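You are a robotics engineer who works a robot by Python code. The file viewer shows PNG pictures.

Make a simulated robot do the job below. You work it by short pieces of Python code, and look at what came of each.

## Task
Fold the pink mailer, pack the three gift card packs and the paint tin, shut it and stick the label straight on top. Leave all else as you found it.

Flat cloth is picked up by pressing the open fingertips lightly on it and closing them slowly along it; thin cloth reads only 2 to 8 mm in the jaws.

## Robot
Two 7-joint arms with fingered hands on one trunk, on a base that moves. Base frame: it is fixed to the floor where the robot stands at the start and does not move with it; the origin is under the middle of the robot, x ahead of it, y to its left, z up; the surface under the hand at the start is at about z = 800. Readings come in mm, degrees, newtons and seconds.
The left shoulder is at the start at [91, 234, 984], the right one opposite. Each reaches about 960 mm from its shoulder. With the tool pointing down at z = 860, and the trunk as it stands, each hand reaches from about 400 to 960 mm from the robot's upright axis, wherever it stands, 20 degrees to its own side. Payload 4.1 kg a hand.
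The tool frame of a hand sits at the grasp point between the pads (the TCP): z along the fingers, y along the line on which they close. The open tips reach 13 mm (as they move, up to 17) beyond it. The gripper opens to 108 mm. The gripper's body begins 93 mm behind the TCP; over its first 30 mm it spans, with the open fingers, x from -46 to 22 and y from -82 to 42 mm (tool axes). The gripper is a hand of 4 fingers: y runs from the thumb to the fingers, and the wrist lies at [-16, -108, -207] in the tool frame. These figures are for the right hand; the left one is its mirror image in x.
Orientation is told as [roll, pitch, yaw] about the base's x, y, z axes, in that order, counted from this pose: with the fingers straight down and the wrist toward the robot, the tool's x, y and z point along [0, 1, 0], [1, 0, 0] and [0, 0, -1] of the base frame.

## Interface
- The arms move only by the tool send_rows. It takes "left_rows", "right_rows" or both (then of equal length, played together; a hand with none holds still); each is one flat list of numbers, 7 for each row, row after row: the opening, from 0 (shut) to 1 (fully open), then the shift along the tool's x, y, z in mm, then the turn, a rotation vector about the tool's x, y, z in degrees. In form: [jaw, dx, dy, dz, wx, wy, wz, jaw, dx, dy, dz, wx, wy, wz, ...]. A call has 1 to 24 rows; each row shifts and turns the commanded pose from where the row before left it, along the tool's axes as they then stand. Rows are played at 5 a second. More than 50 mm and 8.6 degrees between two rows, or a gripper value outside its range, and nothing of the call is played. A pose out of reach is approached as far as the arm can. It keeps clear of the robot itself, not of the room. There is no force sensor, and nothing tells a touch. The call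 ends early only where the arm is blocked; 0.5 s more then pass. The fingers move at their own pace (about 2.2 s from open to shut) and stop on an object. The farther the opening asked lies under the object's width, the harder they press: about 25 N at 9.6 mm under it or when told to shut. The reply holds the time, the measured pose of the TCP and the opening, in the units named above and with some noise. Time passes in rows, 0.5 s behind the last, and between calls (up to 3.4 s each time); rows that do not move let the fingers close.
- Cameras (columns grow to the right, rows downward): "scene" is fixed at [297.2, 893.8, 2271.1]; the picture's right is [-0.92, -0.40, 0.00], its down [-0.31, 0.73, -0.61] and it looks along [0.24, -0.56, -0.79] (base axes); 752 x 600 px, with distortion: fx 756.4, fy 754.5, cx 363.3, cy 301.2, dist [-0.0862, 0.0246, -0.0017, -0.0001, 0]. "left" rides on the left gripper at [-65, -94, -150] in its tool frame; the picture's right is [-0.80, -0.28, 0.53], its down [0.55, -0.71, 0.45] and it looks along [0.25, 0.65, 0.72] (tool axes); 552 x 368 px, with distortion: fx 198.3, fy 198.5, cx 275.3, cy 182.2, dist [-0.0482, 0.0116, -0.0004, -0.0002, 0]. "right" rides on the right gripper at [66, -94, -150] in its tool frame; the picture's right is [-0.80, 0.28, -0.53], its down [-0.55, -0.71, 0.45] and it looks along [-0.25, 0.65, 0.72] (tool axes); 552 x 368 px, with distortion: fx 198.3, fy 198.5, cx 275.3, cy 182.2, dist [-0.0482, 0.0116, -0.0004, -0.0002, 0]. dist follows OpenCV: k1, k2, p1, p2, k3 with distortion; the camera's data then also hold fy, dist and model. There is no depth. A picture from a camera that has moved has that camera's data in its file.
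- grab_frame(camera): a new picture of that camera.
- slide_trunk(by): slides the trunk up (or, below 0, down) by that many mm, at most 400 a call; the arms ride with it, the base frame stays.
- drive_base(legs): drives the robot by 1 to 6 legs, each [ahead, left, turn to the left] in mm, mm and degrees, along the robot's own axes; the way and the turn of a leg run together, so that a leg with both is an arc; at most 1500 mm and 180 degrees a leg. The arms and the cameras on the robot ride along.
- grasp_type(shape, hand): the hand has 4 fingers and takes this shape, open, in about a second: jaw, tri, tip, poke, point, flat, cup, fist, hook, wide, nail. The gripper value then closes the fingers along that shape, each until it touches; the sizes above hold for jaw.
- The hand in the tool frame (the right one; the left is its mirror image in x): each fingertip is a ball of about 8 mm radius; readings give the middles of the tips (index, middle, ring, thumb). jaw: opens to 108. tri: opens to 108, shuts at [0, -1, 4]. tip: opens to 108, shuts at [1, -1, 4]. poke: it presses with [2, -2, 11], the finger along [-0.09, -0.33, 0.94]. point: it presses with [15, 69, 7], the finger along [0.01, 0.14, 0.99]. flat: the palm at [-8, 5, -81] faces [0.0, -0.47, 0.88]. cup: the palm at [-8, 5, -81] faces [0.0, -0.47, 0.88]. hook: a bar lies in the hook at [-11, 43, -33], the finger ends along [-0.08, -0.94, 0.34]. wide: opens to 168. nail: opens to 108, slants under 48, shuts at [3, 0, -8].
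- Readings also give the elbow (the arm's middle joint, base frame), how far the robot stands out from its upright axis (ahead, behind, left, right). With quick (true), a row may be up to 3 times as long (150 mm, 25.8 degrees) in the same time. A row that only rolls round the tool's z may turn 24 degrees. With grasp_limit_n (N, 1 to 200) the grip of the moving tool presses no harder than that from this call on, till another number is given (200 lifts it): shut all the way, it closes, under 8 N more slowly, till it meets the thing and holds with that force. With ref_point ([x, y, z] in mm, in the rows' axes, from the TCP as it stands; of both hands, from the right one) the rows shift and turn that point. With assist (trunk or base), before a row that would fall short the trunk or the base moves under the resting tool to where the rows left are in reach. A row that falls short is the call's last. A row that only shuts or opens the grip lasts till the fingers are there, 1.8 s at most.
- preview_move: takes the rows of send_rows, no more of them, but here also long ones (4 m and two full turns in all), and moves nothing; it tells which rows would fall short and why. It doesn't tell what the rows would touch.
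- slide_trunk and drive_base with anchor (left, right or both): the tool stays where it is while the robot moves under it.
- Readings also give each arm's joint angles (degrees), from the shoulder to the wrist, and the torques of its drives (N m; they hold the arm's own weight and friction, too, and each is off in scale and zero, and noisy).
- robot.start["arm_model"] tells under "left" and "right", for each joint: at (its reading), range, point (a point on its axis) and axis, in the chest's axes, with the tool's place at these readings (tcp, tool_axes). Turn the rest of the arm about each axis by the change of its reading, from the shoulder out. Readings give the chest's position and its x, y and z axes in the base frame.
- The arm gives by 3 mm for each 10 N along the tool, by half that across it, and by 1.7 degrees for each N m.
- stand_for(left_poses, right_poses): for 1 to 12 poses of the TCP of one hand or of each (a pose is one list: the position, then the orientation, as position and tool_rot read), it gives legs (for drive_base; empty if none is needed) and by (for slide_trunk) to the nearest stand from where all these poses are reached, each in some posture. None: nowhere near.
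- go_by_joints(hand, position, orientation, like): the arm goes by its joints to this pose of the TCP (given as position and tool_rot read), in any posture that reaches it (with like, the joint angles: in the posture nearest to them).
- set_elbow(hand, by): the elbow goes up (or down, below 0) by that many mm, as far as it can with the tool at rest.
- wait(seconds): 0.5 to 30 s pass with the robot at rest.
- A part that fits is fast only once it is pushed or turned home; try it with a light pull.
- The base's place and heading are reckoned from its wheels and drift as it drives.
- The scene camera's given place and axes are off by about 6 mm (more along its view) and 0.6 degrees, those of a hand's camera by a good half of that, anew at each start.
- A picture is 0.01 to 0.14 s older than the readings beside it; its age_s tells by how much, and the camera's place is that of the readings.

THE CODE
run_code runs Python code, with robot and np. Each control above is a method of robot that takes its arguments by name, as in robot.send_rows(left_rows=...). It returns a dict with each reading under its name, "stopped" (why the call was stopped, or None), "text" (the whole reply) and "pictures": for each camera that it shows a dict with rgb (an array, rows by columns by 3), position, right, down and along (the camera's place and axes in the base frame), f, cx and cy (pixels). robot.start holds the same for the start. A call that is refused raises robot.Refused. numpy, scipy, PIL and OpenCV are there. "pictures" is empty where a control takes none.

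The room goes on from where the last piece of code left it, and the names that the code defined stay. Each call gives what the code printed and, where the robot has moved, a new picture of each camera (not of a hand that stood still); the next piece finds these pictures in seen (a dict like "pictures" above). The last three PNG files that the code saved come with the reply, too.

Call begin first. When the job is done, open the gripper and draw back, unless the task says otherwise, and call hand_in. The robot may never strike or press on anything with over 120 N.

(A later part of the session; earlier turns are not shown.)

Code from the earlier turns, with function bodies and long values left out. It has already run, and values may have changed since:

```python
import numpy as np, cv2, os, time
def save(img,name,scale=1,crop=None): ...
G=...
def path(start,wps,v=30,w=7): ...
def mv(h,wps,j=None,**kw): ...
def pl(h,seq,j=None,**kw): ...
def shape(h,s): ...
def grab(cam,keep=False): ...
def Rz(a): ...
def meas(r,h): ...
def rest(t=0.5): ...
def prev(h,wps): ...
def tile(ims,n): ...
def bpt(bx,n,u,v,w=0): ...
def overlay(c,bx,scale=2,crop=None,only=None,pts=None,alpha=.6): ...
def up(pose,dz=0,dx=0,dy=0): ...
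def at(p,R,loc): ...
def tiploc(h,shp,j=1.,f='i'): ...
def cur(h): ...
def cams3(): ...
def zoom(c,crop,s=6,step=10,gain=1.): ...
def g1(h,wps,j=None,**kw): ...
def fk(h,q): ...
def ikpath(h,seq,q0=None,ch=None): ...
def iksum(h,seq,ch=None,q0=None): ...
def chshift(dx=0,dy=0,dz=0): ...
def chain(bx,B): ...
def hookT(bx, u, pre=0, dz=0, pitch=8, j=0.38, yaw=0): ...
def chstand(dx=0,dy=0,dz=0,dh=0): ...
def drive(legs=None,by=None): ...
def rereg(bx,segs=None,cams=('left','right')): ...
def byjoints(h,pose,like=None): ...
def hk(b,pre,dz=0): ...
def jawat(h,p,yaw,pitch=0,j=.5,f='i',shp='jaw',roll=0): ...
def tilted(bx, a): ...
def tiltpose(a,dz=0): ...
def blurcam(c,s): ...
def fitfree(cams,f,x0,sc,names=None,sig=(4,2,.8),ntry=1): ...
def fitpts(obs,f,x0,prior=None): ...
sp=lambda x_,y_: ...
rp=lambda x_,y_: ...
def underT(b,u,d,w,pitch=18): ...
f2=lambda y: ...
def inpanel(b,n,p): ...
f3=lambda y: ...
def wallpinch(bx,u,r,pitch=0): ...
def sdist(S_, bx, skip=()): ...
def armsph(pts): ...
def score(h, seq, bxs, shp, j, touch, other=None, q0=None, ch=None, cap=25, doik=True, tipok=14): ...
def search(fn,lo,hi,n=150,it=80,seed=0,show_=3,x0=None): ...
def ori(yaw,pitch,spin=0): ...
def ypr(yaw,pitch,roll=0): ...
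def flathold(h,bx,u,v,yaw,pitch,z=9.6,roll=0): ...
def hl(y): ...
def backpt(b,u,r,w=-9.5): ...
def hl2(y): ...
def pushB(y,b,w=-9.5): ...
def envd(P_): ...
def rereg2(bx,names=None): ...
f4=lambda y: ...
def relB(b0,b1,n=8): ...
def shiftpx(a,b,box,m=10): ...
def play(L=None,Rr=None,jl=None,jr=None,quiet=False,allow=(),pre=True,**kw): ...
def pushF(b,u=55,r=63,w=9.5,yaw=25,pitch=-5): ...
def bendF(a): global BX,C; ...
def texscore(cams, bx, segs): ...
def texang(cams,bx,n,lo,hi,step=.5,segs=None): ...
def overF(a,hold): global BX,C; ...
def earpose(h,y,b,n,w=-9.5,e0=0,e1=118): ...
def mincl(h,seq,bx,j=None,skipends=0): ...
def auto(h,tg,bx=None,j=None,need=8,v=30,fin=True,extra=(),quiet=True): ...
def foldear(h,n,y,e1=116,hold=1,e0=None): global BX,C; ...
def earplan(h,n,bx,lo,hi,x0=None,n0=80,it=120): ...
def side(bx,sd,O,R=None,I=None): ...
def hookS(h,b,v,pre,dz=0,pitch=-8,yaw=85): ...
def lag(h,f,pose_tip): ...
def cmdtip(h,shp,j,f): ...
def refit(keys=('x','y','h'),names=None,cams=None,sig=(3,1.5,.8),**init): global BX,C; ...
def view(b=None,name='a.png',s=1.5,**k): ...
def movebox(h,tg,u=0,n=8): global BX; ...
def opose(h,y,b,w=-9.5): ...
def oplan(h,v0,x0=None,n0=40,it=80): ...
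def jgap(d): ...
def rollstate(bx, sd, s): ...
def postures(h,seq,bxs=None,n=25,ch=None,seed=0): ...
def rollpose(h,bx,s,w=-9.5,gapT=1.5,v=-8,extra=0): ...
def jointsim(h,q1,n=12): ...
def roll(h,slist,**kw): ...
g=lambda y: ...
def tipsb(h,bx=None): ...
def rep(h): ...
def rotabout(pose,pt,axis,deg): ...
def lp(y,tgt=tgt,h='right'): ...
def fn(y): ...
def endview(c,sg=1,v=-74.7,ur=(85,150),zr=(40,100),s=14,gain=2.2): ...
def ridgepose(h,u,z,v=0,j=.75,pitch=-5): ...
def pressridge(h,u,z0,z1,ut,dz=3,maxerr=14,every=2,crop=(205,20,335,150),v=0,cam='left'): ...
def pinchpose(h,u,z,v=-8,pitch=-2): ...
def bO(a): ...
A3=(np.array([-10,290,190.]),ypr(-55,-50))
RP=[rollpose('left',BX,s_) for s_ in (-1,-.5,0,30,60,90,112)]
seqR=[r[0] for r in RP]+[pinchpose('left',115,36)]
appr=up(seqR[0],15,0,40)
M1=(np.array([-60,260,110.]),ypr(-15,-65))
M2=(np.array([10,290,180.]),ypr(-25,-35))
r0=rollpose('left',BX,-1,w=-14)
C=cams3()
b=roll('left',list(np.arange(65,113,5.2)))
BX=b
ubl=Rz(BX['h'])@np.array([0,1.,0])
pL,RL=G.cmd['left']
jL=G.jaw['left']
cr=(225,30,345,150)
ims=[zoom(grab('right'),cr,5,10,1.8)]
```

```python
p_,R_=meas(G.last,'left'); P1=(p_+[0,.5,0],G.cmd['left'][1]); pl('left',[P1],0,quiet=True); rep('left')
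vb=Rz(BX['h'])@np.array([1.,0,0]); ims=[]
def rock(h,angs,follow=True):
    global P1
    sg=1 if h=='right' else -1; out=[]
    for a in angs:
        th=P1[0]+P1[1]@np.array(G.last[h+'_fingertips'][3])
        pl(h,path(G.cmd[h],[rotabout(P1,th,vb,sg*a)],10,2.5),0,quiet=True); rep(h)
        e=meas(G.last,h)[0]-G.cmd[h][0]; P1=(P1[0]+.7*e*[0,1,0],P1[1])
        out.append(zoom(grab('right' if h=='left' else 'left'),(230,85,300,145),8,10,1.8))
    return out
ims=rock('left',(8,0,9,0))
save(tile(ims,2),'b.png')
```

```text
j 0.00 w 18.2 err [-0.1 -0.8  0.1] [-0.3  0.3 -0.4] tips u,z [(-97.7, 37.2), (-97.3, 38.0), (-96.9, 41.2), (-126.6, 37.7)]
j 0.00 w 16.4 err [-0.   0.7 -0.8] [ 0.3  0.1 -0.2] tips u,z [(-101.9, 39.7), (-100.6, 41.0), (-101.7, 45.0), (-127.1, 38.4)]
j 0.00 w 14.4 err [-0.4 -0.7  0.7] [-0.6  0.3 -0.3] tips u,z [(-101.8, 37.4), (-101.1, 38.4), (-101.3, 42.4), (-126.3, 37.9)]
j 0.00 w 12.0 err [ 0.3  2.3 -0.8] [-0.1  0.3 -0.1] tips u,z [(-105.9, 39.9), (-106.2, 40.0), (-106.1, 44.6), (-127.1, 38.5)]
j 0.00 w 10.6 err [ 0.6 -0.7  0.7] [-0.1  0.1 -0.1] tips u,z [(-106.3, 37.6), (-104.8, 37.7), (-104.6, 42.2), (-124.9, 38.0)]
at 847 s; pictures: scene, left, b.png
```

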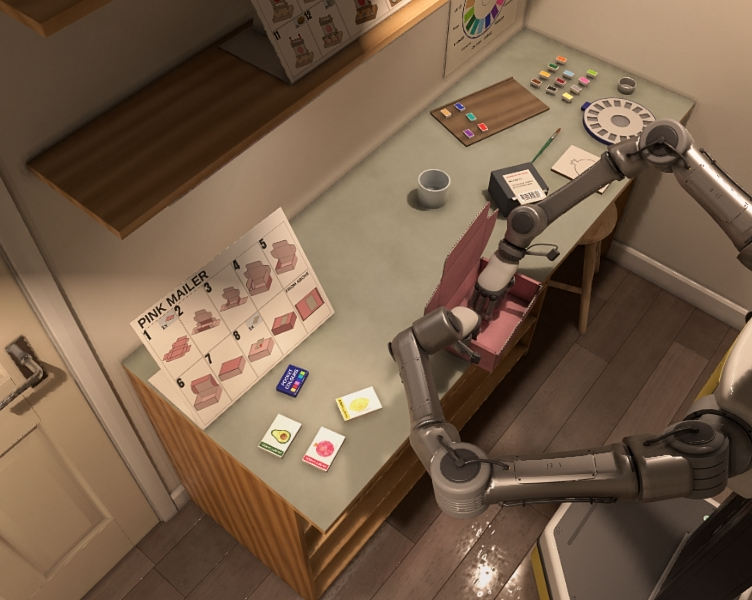

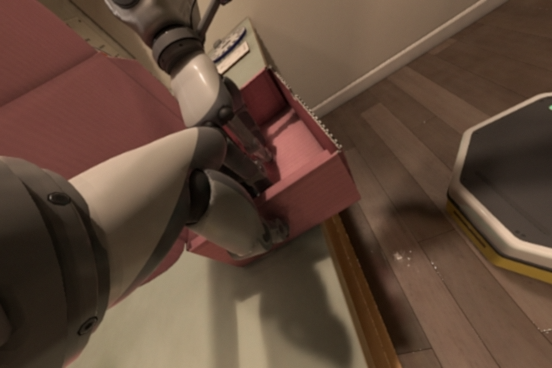

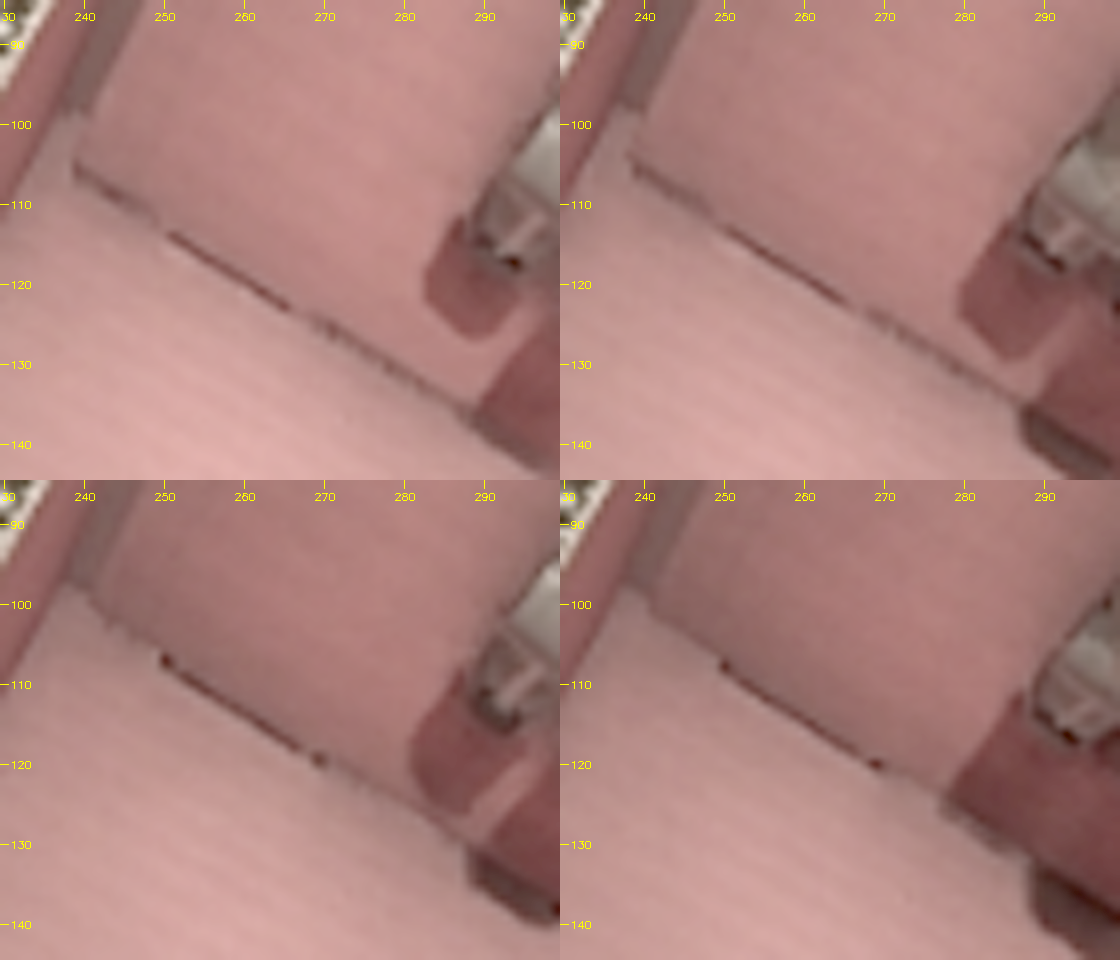

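```python
ims=rock('left',(6,-6)); 
pl('left',path(G.cmd['left'],[P1],10,3),0,quiet=True)
t=tipsb('left'); wc=-(t[:3,0].mean()+t[3,0])/2; print('wall centre',wc)
pl('left',[P1]*3,.45,quiet=True); rest(1); ims.append(zoom(grab('right'),(230,85,300,145),8,10,1.8))
pl('left',path(P1,[up(P1,85)],15,3),.45,quiet=True)
BX.update(Ol=90,Rl=90,Il=90,EFl=90,EBl=90)
pl('left',path(G.cmd['left'],[ridgepose('left',wc-1,115),ridgepose('left',wc-1,89)],12,5),.75,quiet=True); rep('left')
_,u_,z_=pressridge('left',wc-1,85,64,wc-2.5,every=30,maxerr=13,cam='right')
rest(10); rep('left')
pl('left',path(G.cmd['left'],[ridgepose('left',wc,86),ridgepose('left',wc,125)],7,5),quiet=True)
ims.append(zoom(grab('right'),(230,85,300,145),8,10,1.8))
save(tile(ims,2),'b.png'); save(grab('right')['rgb'],'a.png',2.5)
```

```text
j 0.00 w 9.8 err [0.7 0.3 0.3] [ 0.1  0.3 -0.1] tips u,z [(-106.3, 38.3), (-105.4, 39.3), (-105.7, 43.8), (-125.9, 38.6)]
j 0.00 w 10.3 err [ 1.1 -0.3  2. ] [-0.4  0.3 -0.5] tips u,z [(-105.9, 37.7), (-104.6, 38.6), (-105.1, 41.0), (-125.0, 39.3)]
wall centre 115.33333333333334
j 0.75 w 79.2 err [-0.4 -0.5  0.6] [-0.4  0.5 -0.3] tips u,z [(-113.0, 87.4), (-112.8, 88.5), (-113.6, 92.2), (-209.1, 81.8)]
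j 0.75 w 79.4 err [ 0.4 -0.  -0.2] [-0.4  0.5 -0.3] tips u,z [(-113.3, 82.6), (-113.1, 83.7), (-114.0, 87.4), (-209.4, 77.0)]
j 0.75 w 77.8 err [-1.   0.5  2.4] [-0.5  0.3 -0.3] tips u,z [(-113.5, 83.2), (-114.1, 84.5), (-114.2, 87.2), (-209.6, 76.4)]
j 0.75 w 77.9 err [-1.8 -0.8  3.3] [-0.9 -0.2 -0.1] tips u,z [(-111.4, 81.4), (-112.6, 81.9), (-112.3, 85.7), (-207.5, 74.0)]
j 0.75 w 80.0 err [ 0.5 -0.1  7.5] [-1.4 -0.4 -0.2] tips u,z [(-113.0, 82.7), (-112.6, 83.9), (-113.3, 87.4), (-208.4, 74.8)]
j 0.75 w 77.6 err [-0.9 -1.6  8.8] [-1.5 -0.5 -0.4] tips u,z [(-112.1, 81.9), (-111.3, 82.4), (-111.8, 85.9), (-207.0, 72.9)]
j 0.75 w 80.5 err [ 0.5 -0.4 10.8] [-1.8 -0.5 -0.5] tips u,z [(-112.1, 80.4), (-112.6, 81.5), (-113.7, 85.1), (-208.8, 71.7)]
j 0.75 w 80.0 err [ 0.5 -0.7 13.3] [-2.4 -0.9 -0.5] tips u,z [(-112.5, 80.3), (-112.3, 81.6), (-113.4, 85.3), (-208.4, 70.7)]
j 0.75 w 79.3 err [ 0.5 -0.2 11.6] [-2.5 -0.8 -0.5] tips u,z [(-114.0, 79.2), (-113.1, 79.2), (-113.9, 83.6), (-208.9, 68.9)]
at 874 s; pictures: scene, left, b.png, a.png
```

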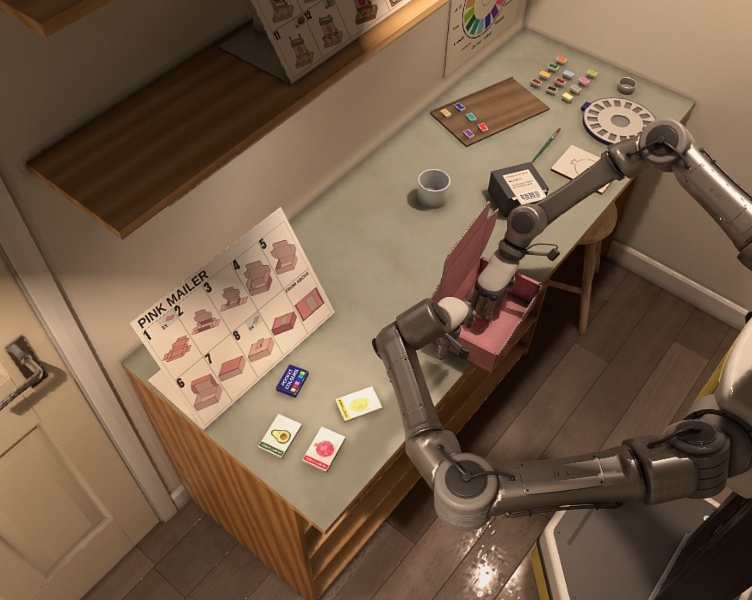

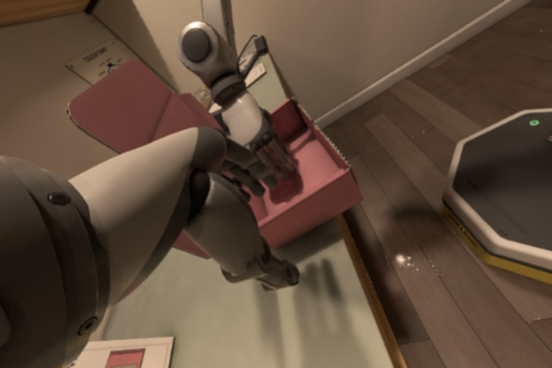

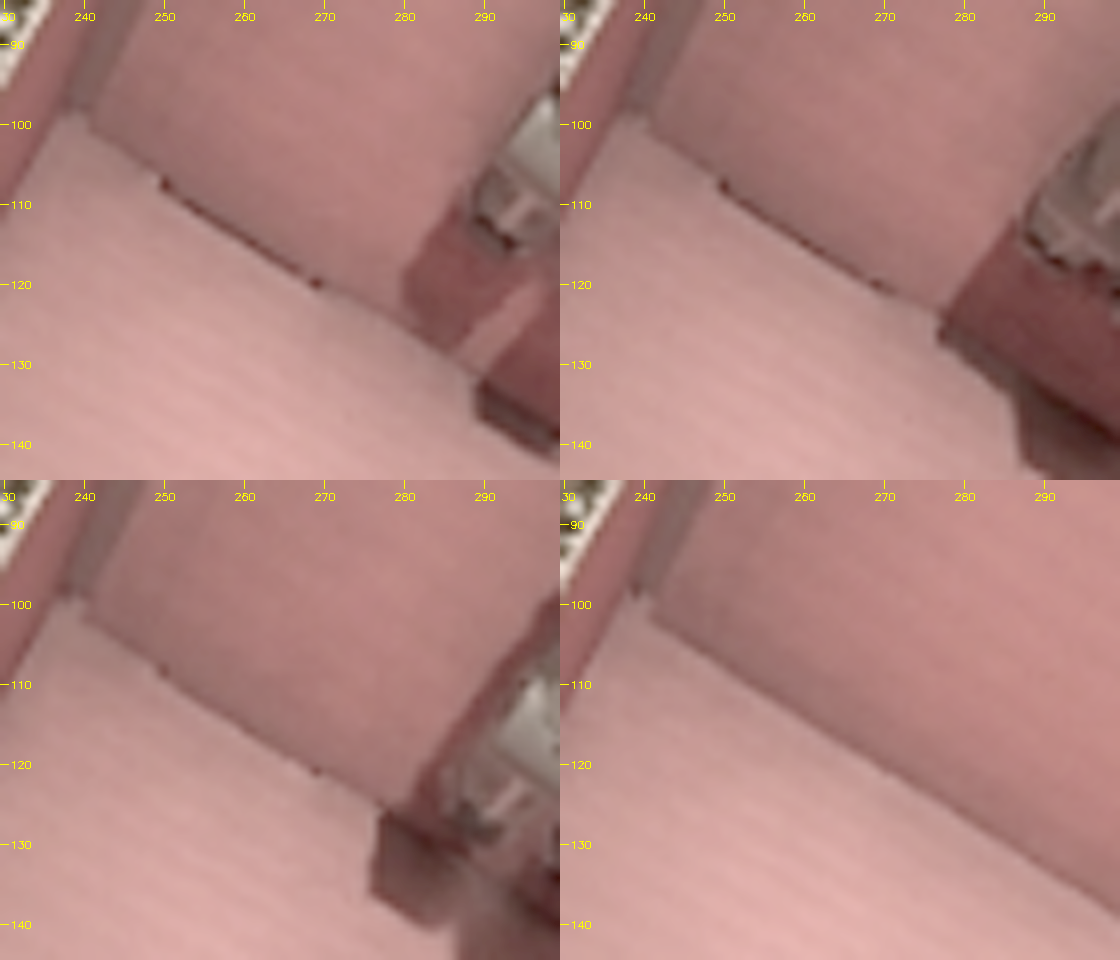

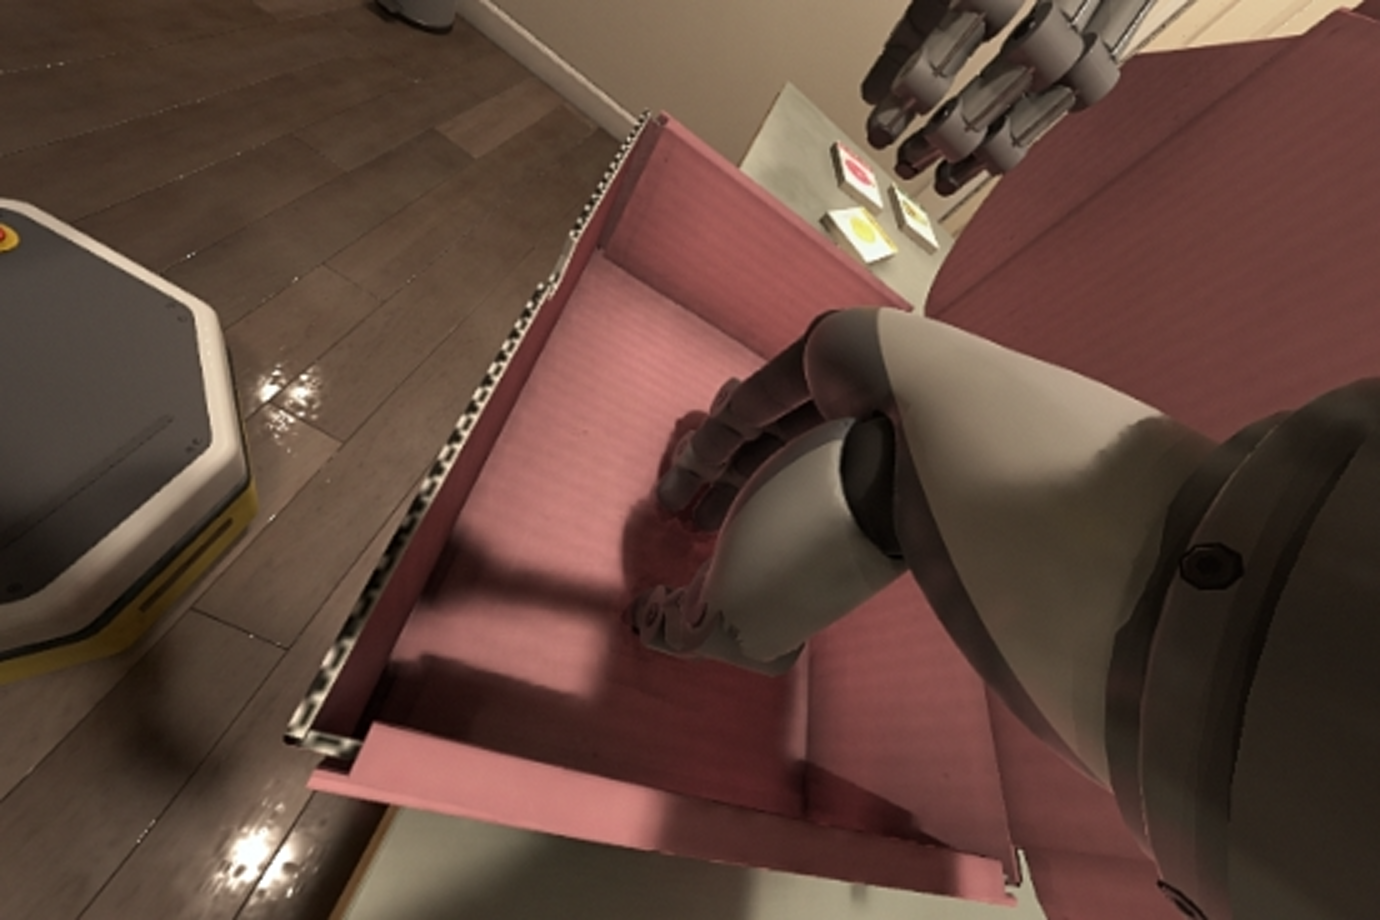

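```python
g1('left',up(G.cmd['left'],40,-10,70),j=.5,quiet=True)
shape('left','point')
BX.update(F=88.5,B=88); C=cams3(); refit(('x','y','h','F','B','L','T')); print(BX)
def dpt(bx,sg,du,dv,s=82):
    # point at lid height s, du outward of the dust crease, dv in front of the lid
    return bpt(bx,'L',sg*(107.2+du),149.6+s,dv)
print(inpanel(BX,'base',dpt(BX,-1,45,20)))
DP=[(47,-22,0),(47,-10,0),(46,10,22),(44,32,47),(33,44,63),(10,47,90),(-13,46,117)]
def dseq(h,y,bx,P_=DP):
    sg=1 if h=='right' else -1
    R=ypr(bx['h']+sg*y[0],y[1],sg*y[2])
    return [at(dpt(bx,sg,a,b),R,tiploc(h,'point')) for a,b,_ in P_]
def dplan(h,oth,x0=None):
    sd=h[0]; bs=[dict(BX,**{'D'+sd:d}) for _,_,d in DP]
    def fn(y):
        s_=score(h,dseq(h,y,BX),bs,'point',1,{'D'+sd:'i'},other=oth,q0=G.last[h+'_joint angles'],cap=14,tipok=26)
        return (s_[0]-.02*abs(y[0]-92)-.01*abs(y[2]),s_[1])
    return search(fn,[80,-90,-40],[110,-35,40],n=40,it=50,x0=x0,show_=2)
yD=dplan('left',cur('right'))
save(overlay(C[0],BX,4,(380,180,580,450)),'a.png'); save(overlay(C[1],BX,2.5),'b.png')
```

```text
('x', 'y', 'h', 'F', 'B', 'L', 'T') [45.8 -7.5  7.2 86.5 87.2  4.   3.7] 2044
{'x': 45.832282675602265, 'y': -7.54206863043638, 'h': 7.209996954564118, 'F': 86.48669104833407, 'B': 87.24877951726972, 'L': 4.005599660637952, 'T': 3.7369483950430844, 'EBr': 90, 'EFr': 90, 'EBl': 90, 'EFl': 90, 'Or': 90, 'Rr': 90, 'Ir': 90, 'Ol': 90, 'Rl': 90, 'Il': 90, 'Dl': 0, 'Dr': 0}
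[-152.2   58.4  154.4]
13.9  [ 92.3 -46.4  10.8]
13.9  [ 92.4 -45.   11.3]
at 878 s; pictures: scene, left, a.png, b.png
```

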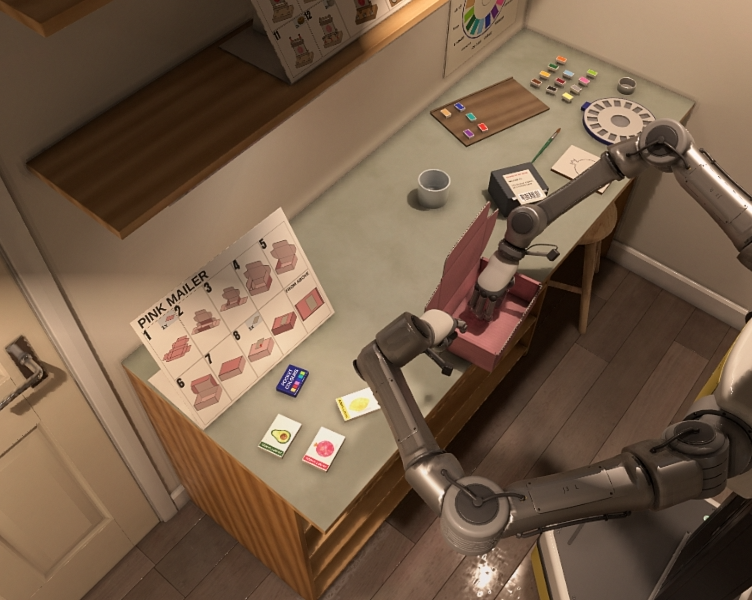

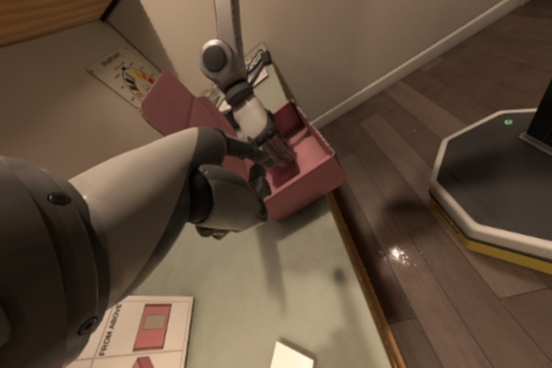

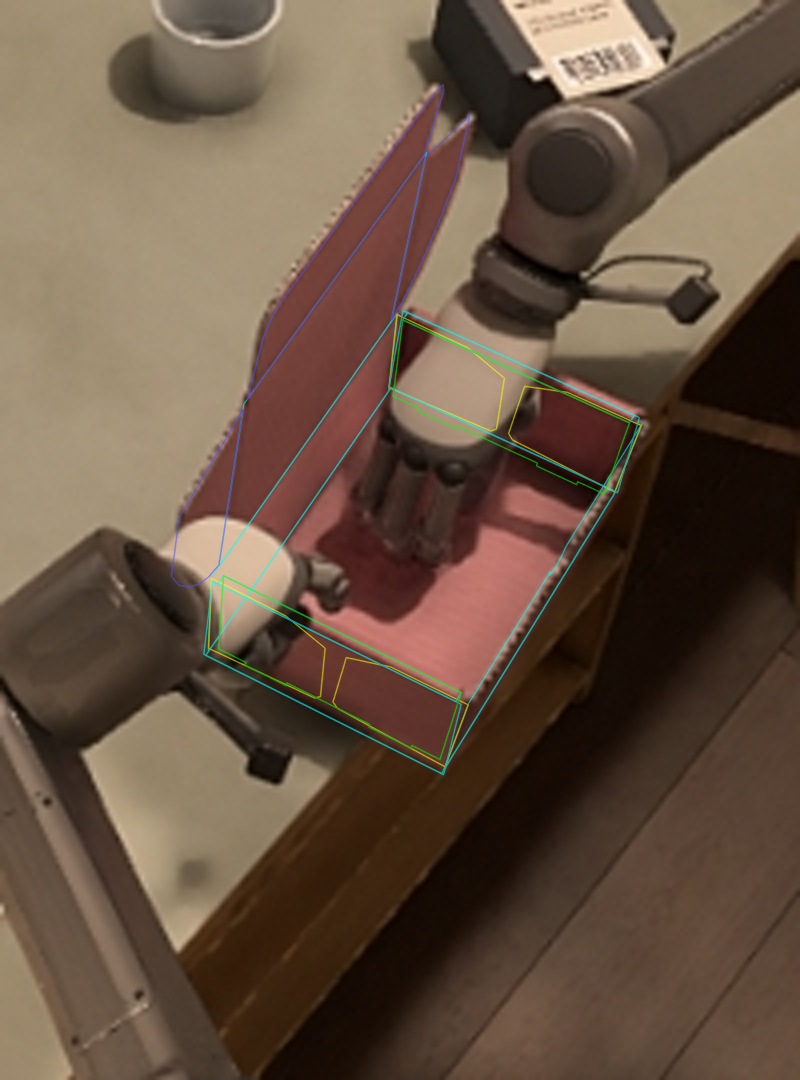

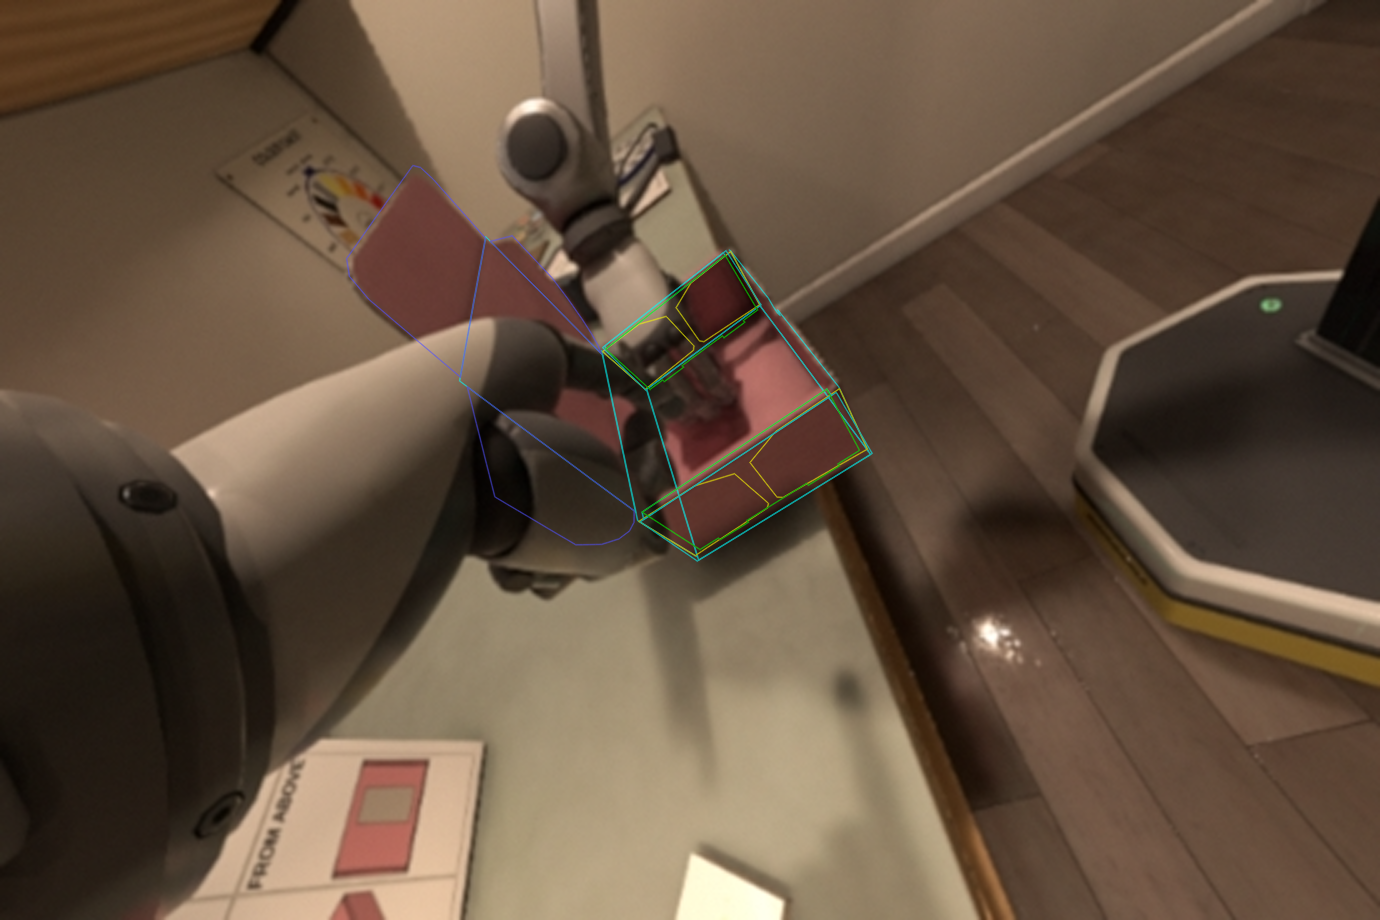

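```python
BX.update(x=45,y=-8.5,h=7.5,F=88,B=87.5)
yD=np.array([92,-52,8.]); sq=dseq('left',yD,BX)
out=at(dpt(BX,-1,100,-25),sq[0][1],tiploc('left','point'))
auto('left',out); g1('left',sq[0],quiet=True)
mv('right',up(G.cmd['right'],-4),v=2,quiet=True); rep('right')
pl('left',path(G.cmd['left'],sq[1:5],5,5))
C=cams3(); b=dict(BX); BX['Dl']=55; refit(('x','y','h','L','Dl'))
save(overlay(C[0],BX,4,(380,180,580,450)),'a.png'); save(overlay(C[1],BX,2.5),'b.png'); B0=b
```

```text
j 0.30 w 33.2 err [1.7 2.3 8.6] [-0.2  0.1  0. ] tips u,z [(8.3, 9.5), (10.2, 9.4), (13.3, 13.9), (58.1, 10.8)]
L p [ 70.3 176.1  98.5] rpy [ -8.4 -52.1 -84. ] w 0.1 point err [-1.1 -0.1 -1.2] [-0.1  0.2  0.2] q [ 45  48 -49  61 -20  76  82]
('x', 'y', 'h', 'L', 'Dl') [43.8 -6.9  7.1 19.2 49.6] 1925
at 890 s; pictures: scene, left, a.png, b.png
```

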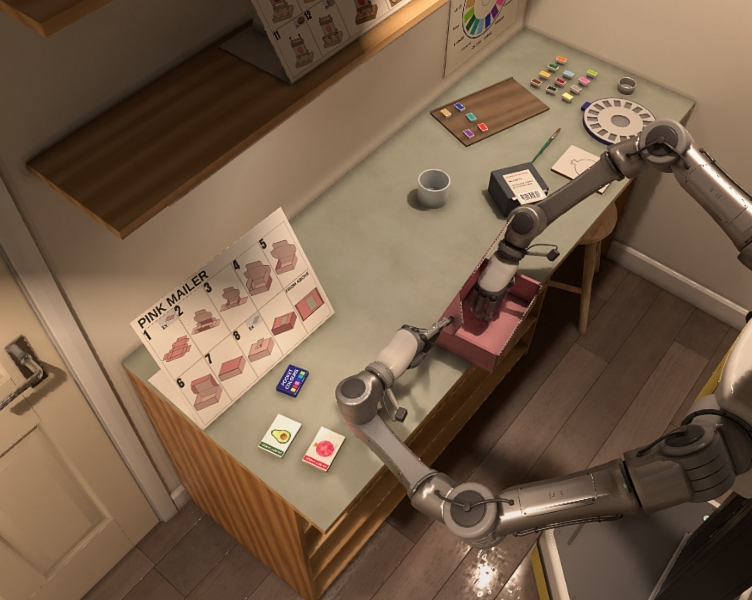

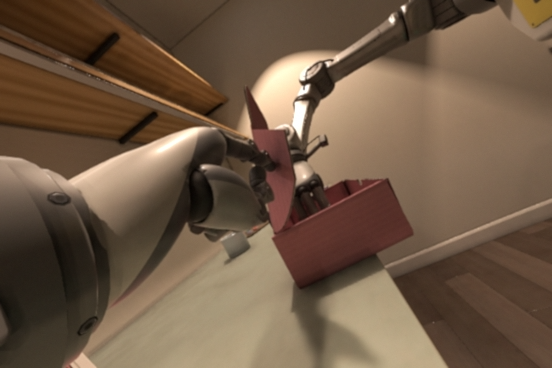

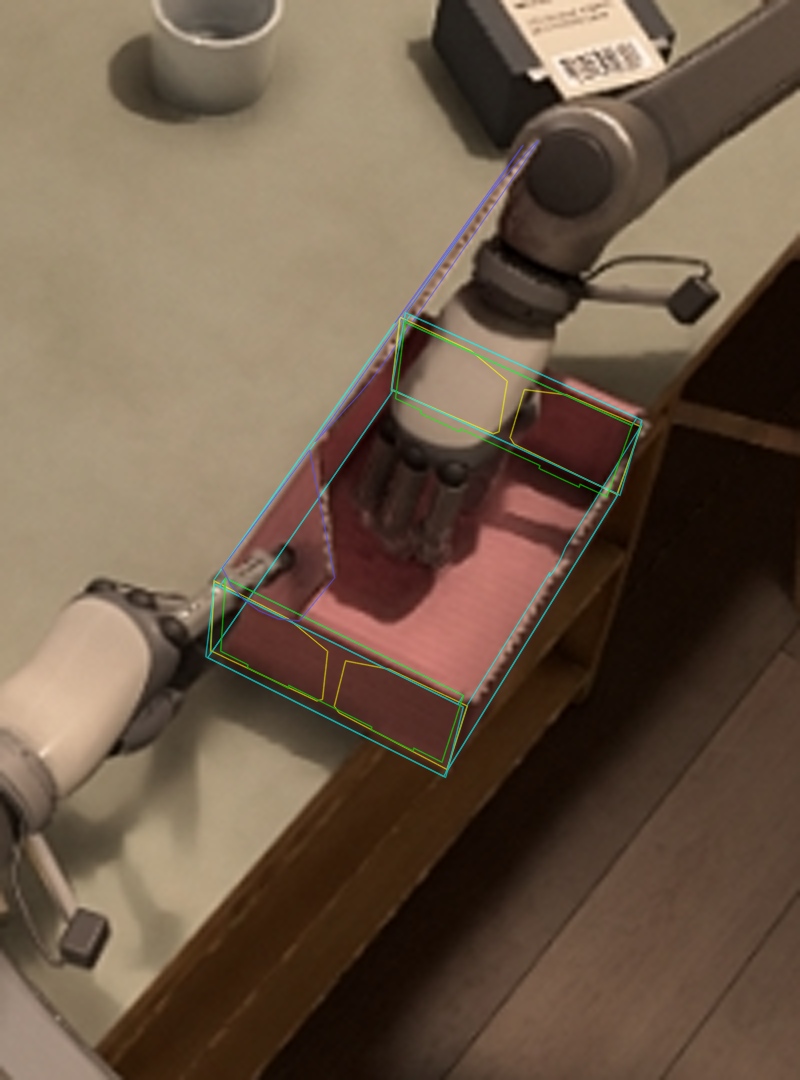

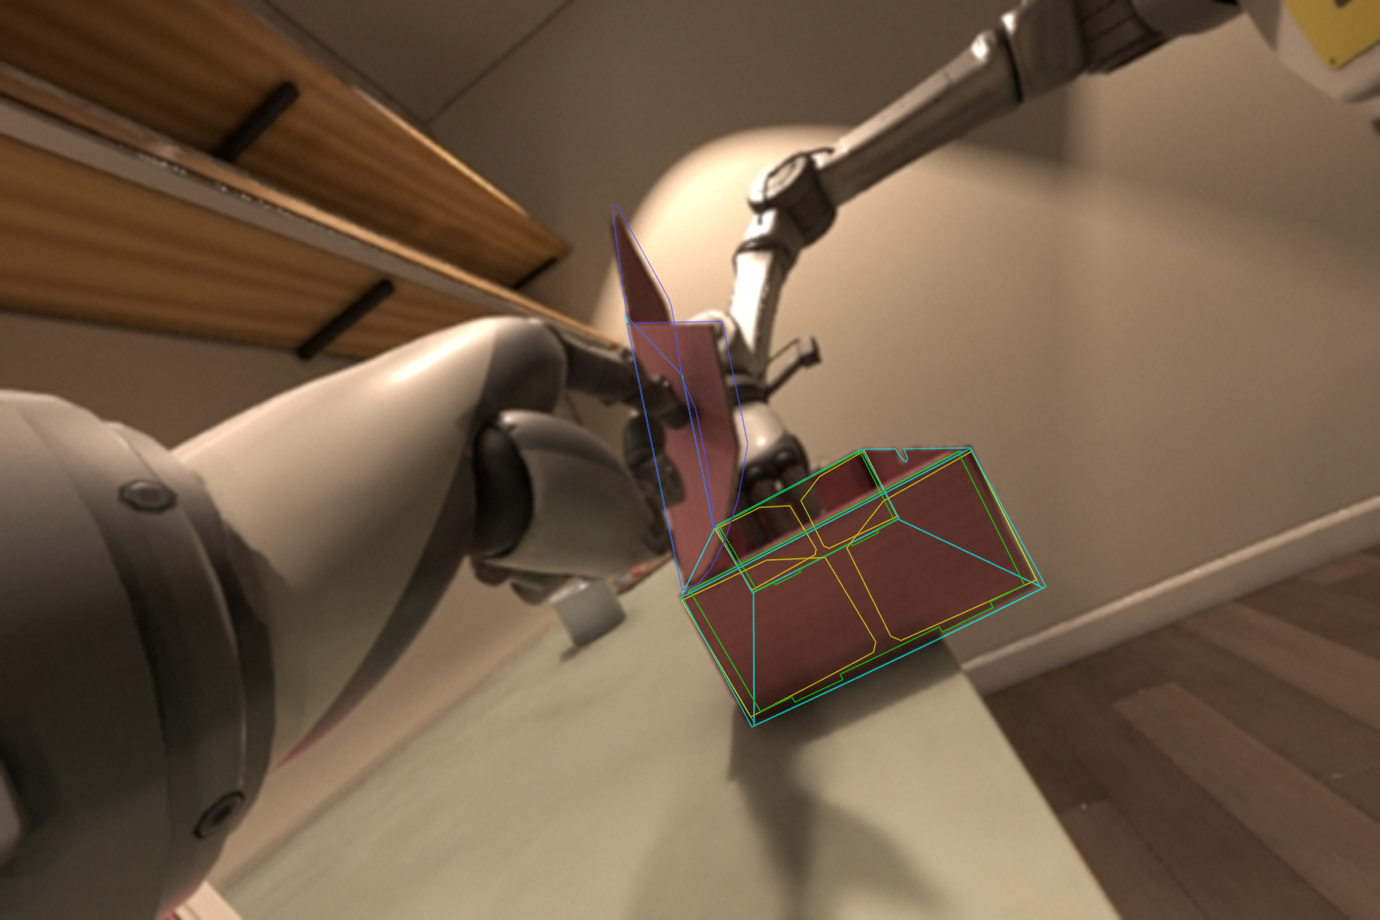

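```python
Rl_=sq[0][1]; tl=tiploc('left','point')
pl('left',path(G.cmd['left'],[at(dpt(B0,-1,22,50),Rl_,tl),at(dpt(B0,-1,8,52),Rl_,tl)],4,5))
C=cams3(); BX['Dl']=92; BX['L']=14; refit(('x','y','h','L','Dl'))
save(overlay(C[0],BX,4,(380,180,580,450)),'a.png'); save(overlay(C[1],BX,2.5),'b.png'); save(overlay(C[2],BX,2.5),'c.png')
```

```text
L p [ 65.1 151.2 100.2] rpy [ -8.4 -52.2 -84.2] w 0.1 point err [-1.6  0.8  0.7] [-0.2  0.2  0. ] q [ 44  47 -48  65 -21  72  83]
('x', 'y', 'h', 'L', 'Dl') [43.6 -6.1  8.  16.8 91.8] 2087
at 892 s; pictures: scene, left, a.png, b.png, c.png
```

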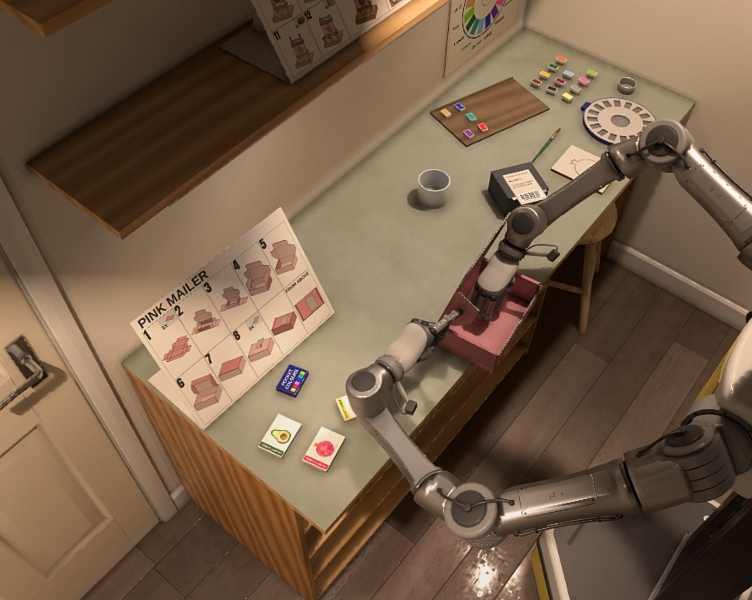

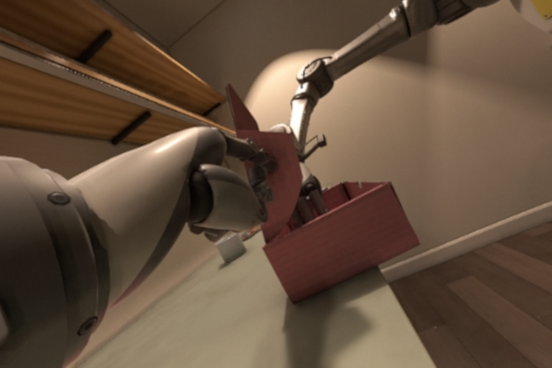

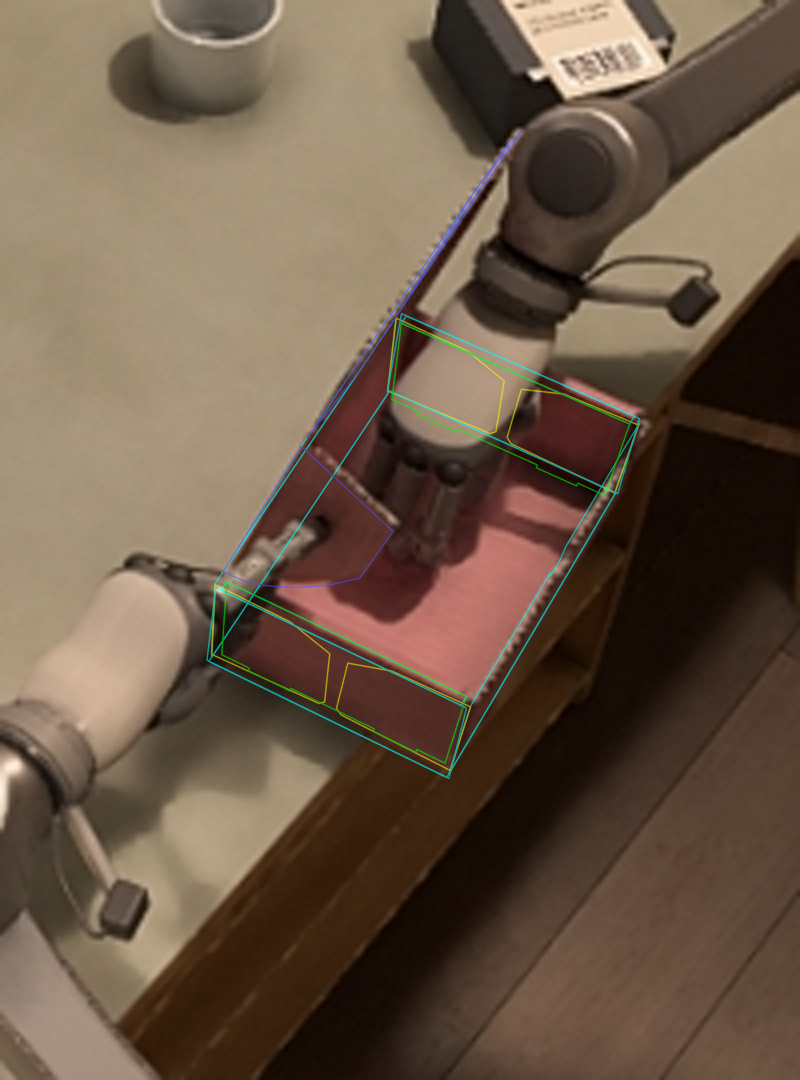

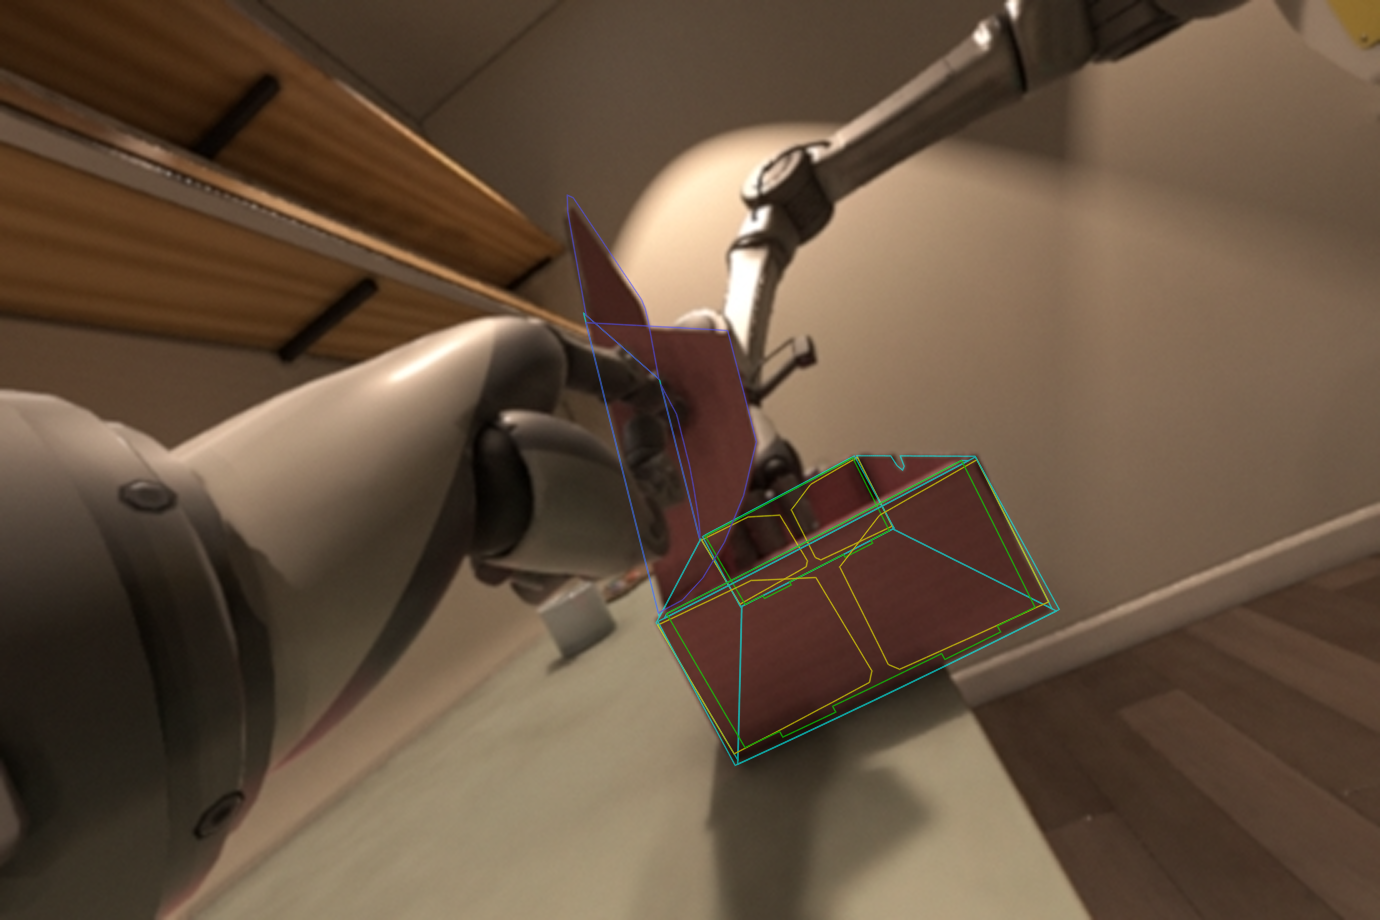

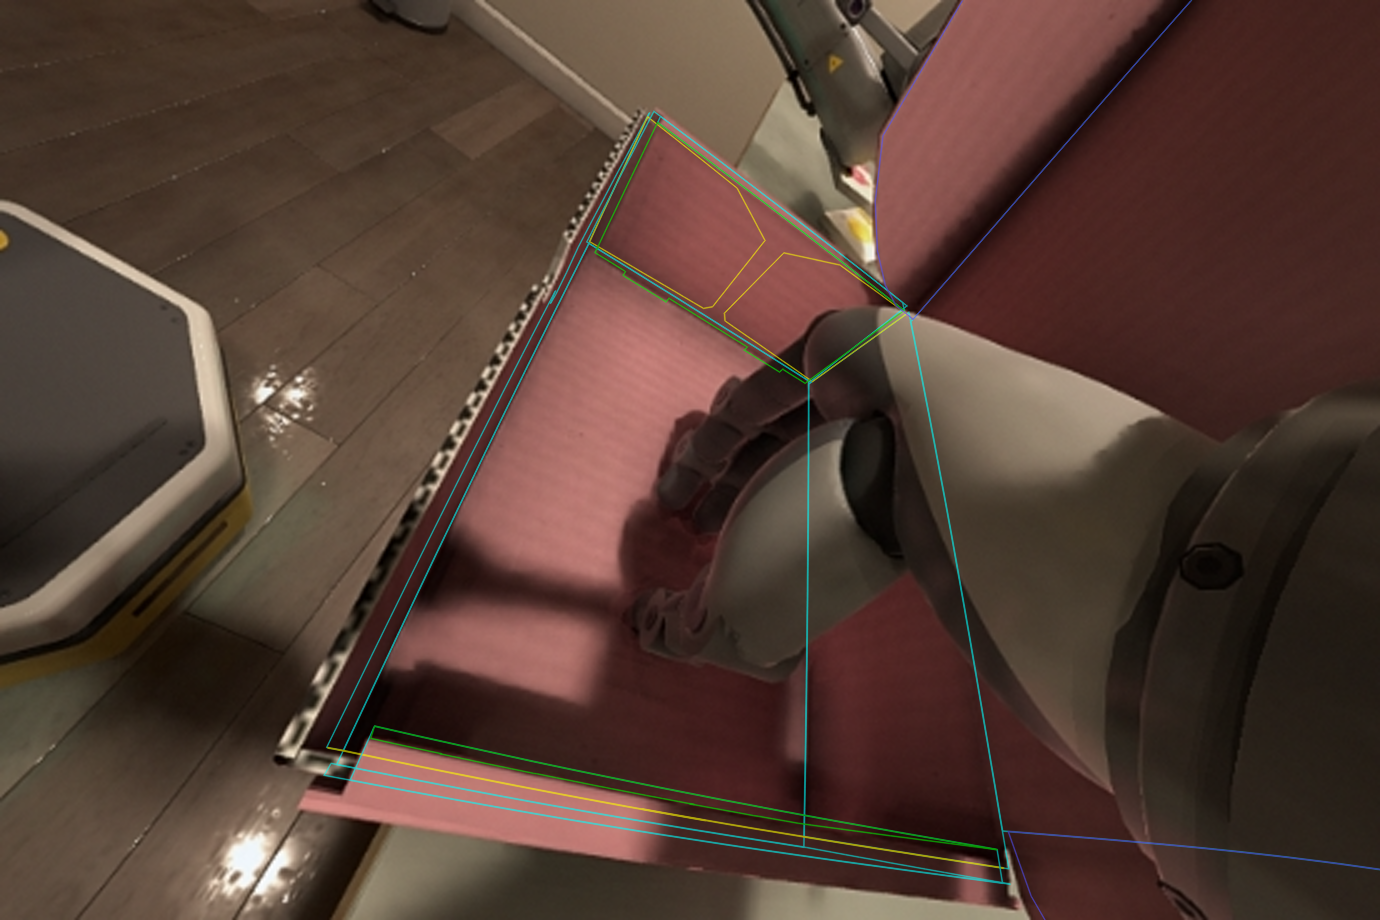

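```python
pl('left',path(G.cmd['left'],[at(dpt(B0,-1,-7,52),Rl_,tl)],4,5))
C=cams3(); BX.update(x=44.5,y=-8,h=7.5,Dl=114,L=14); refit(('L','Dl'))
pl('left',path(G.cmd['left'],[at(dpt(B0,-1,25,50),Rl_,tl),at(dpt(B0,-1,75,50),Rl_,tl)],8,5)); rest(2)
C=cams3(); BX.update(Dl=82,L=12); refit(('x','y','h','L','Dl'))
save(overlay(C[0],BX,4,(380,180,580,450)),'a.png'); save(overlay(C[1],BX,2.5),'b.png'); save(overlay(C[2],BX,2.5),'c.png')
```

```text
L p [ 65.1 137.1  98.8] rpy [ -8.2 -52.2 -84.5] w 0.1 point err [-3.6  1.5 -0.7] [-0.2  0.1 -0.1] q [ 45  46 -49  65 -21  71  83]
('L', 'Dl') [ 11.9 109.5] 1967
L p [ 59.2 217.2 100. ] rpy [ -8.2 -51.9 -84.4] w 0.1 point err [-0.8  0.2  0.4] [ 0.1  0.1 -0. ] q [ 44  51 -48  60 -19  80  81]
('x', 'y', 'h', 'L', 'Dl') [43.4 -5.6  7.2 16.  83.7] 1698
at 899 s; pictures: scene, right, left, a.png, b.png, c.png
```

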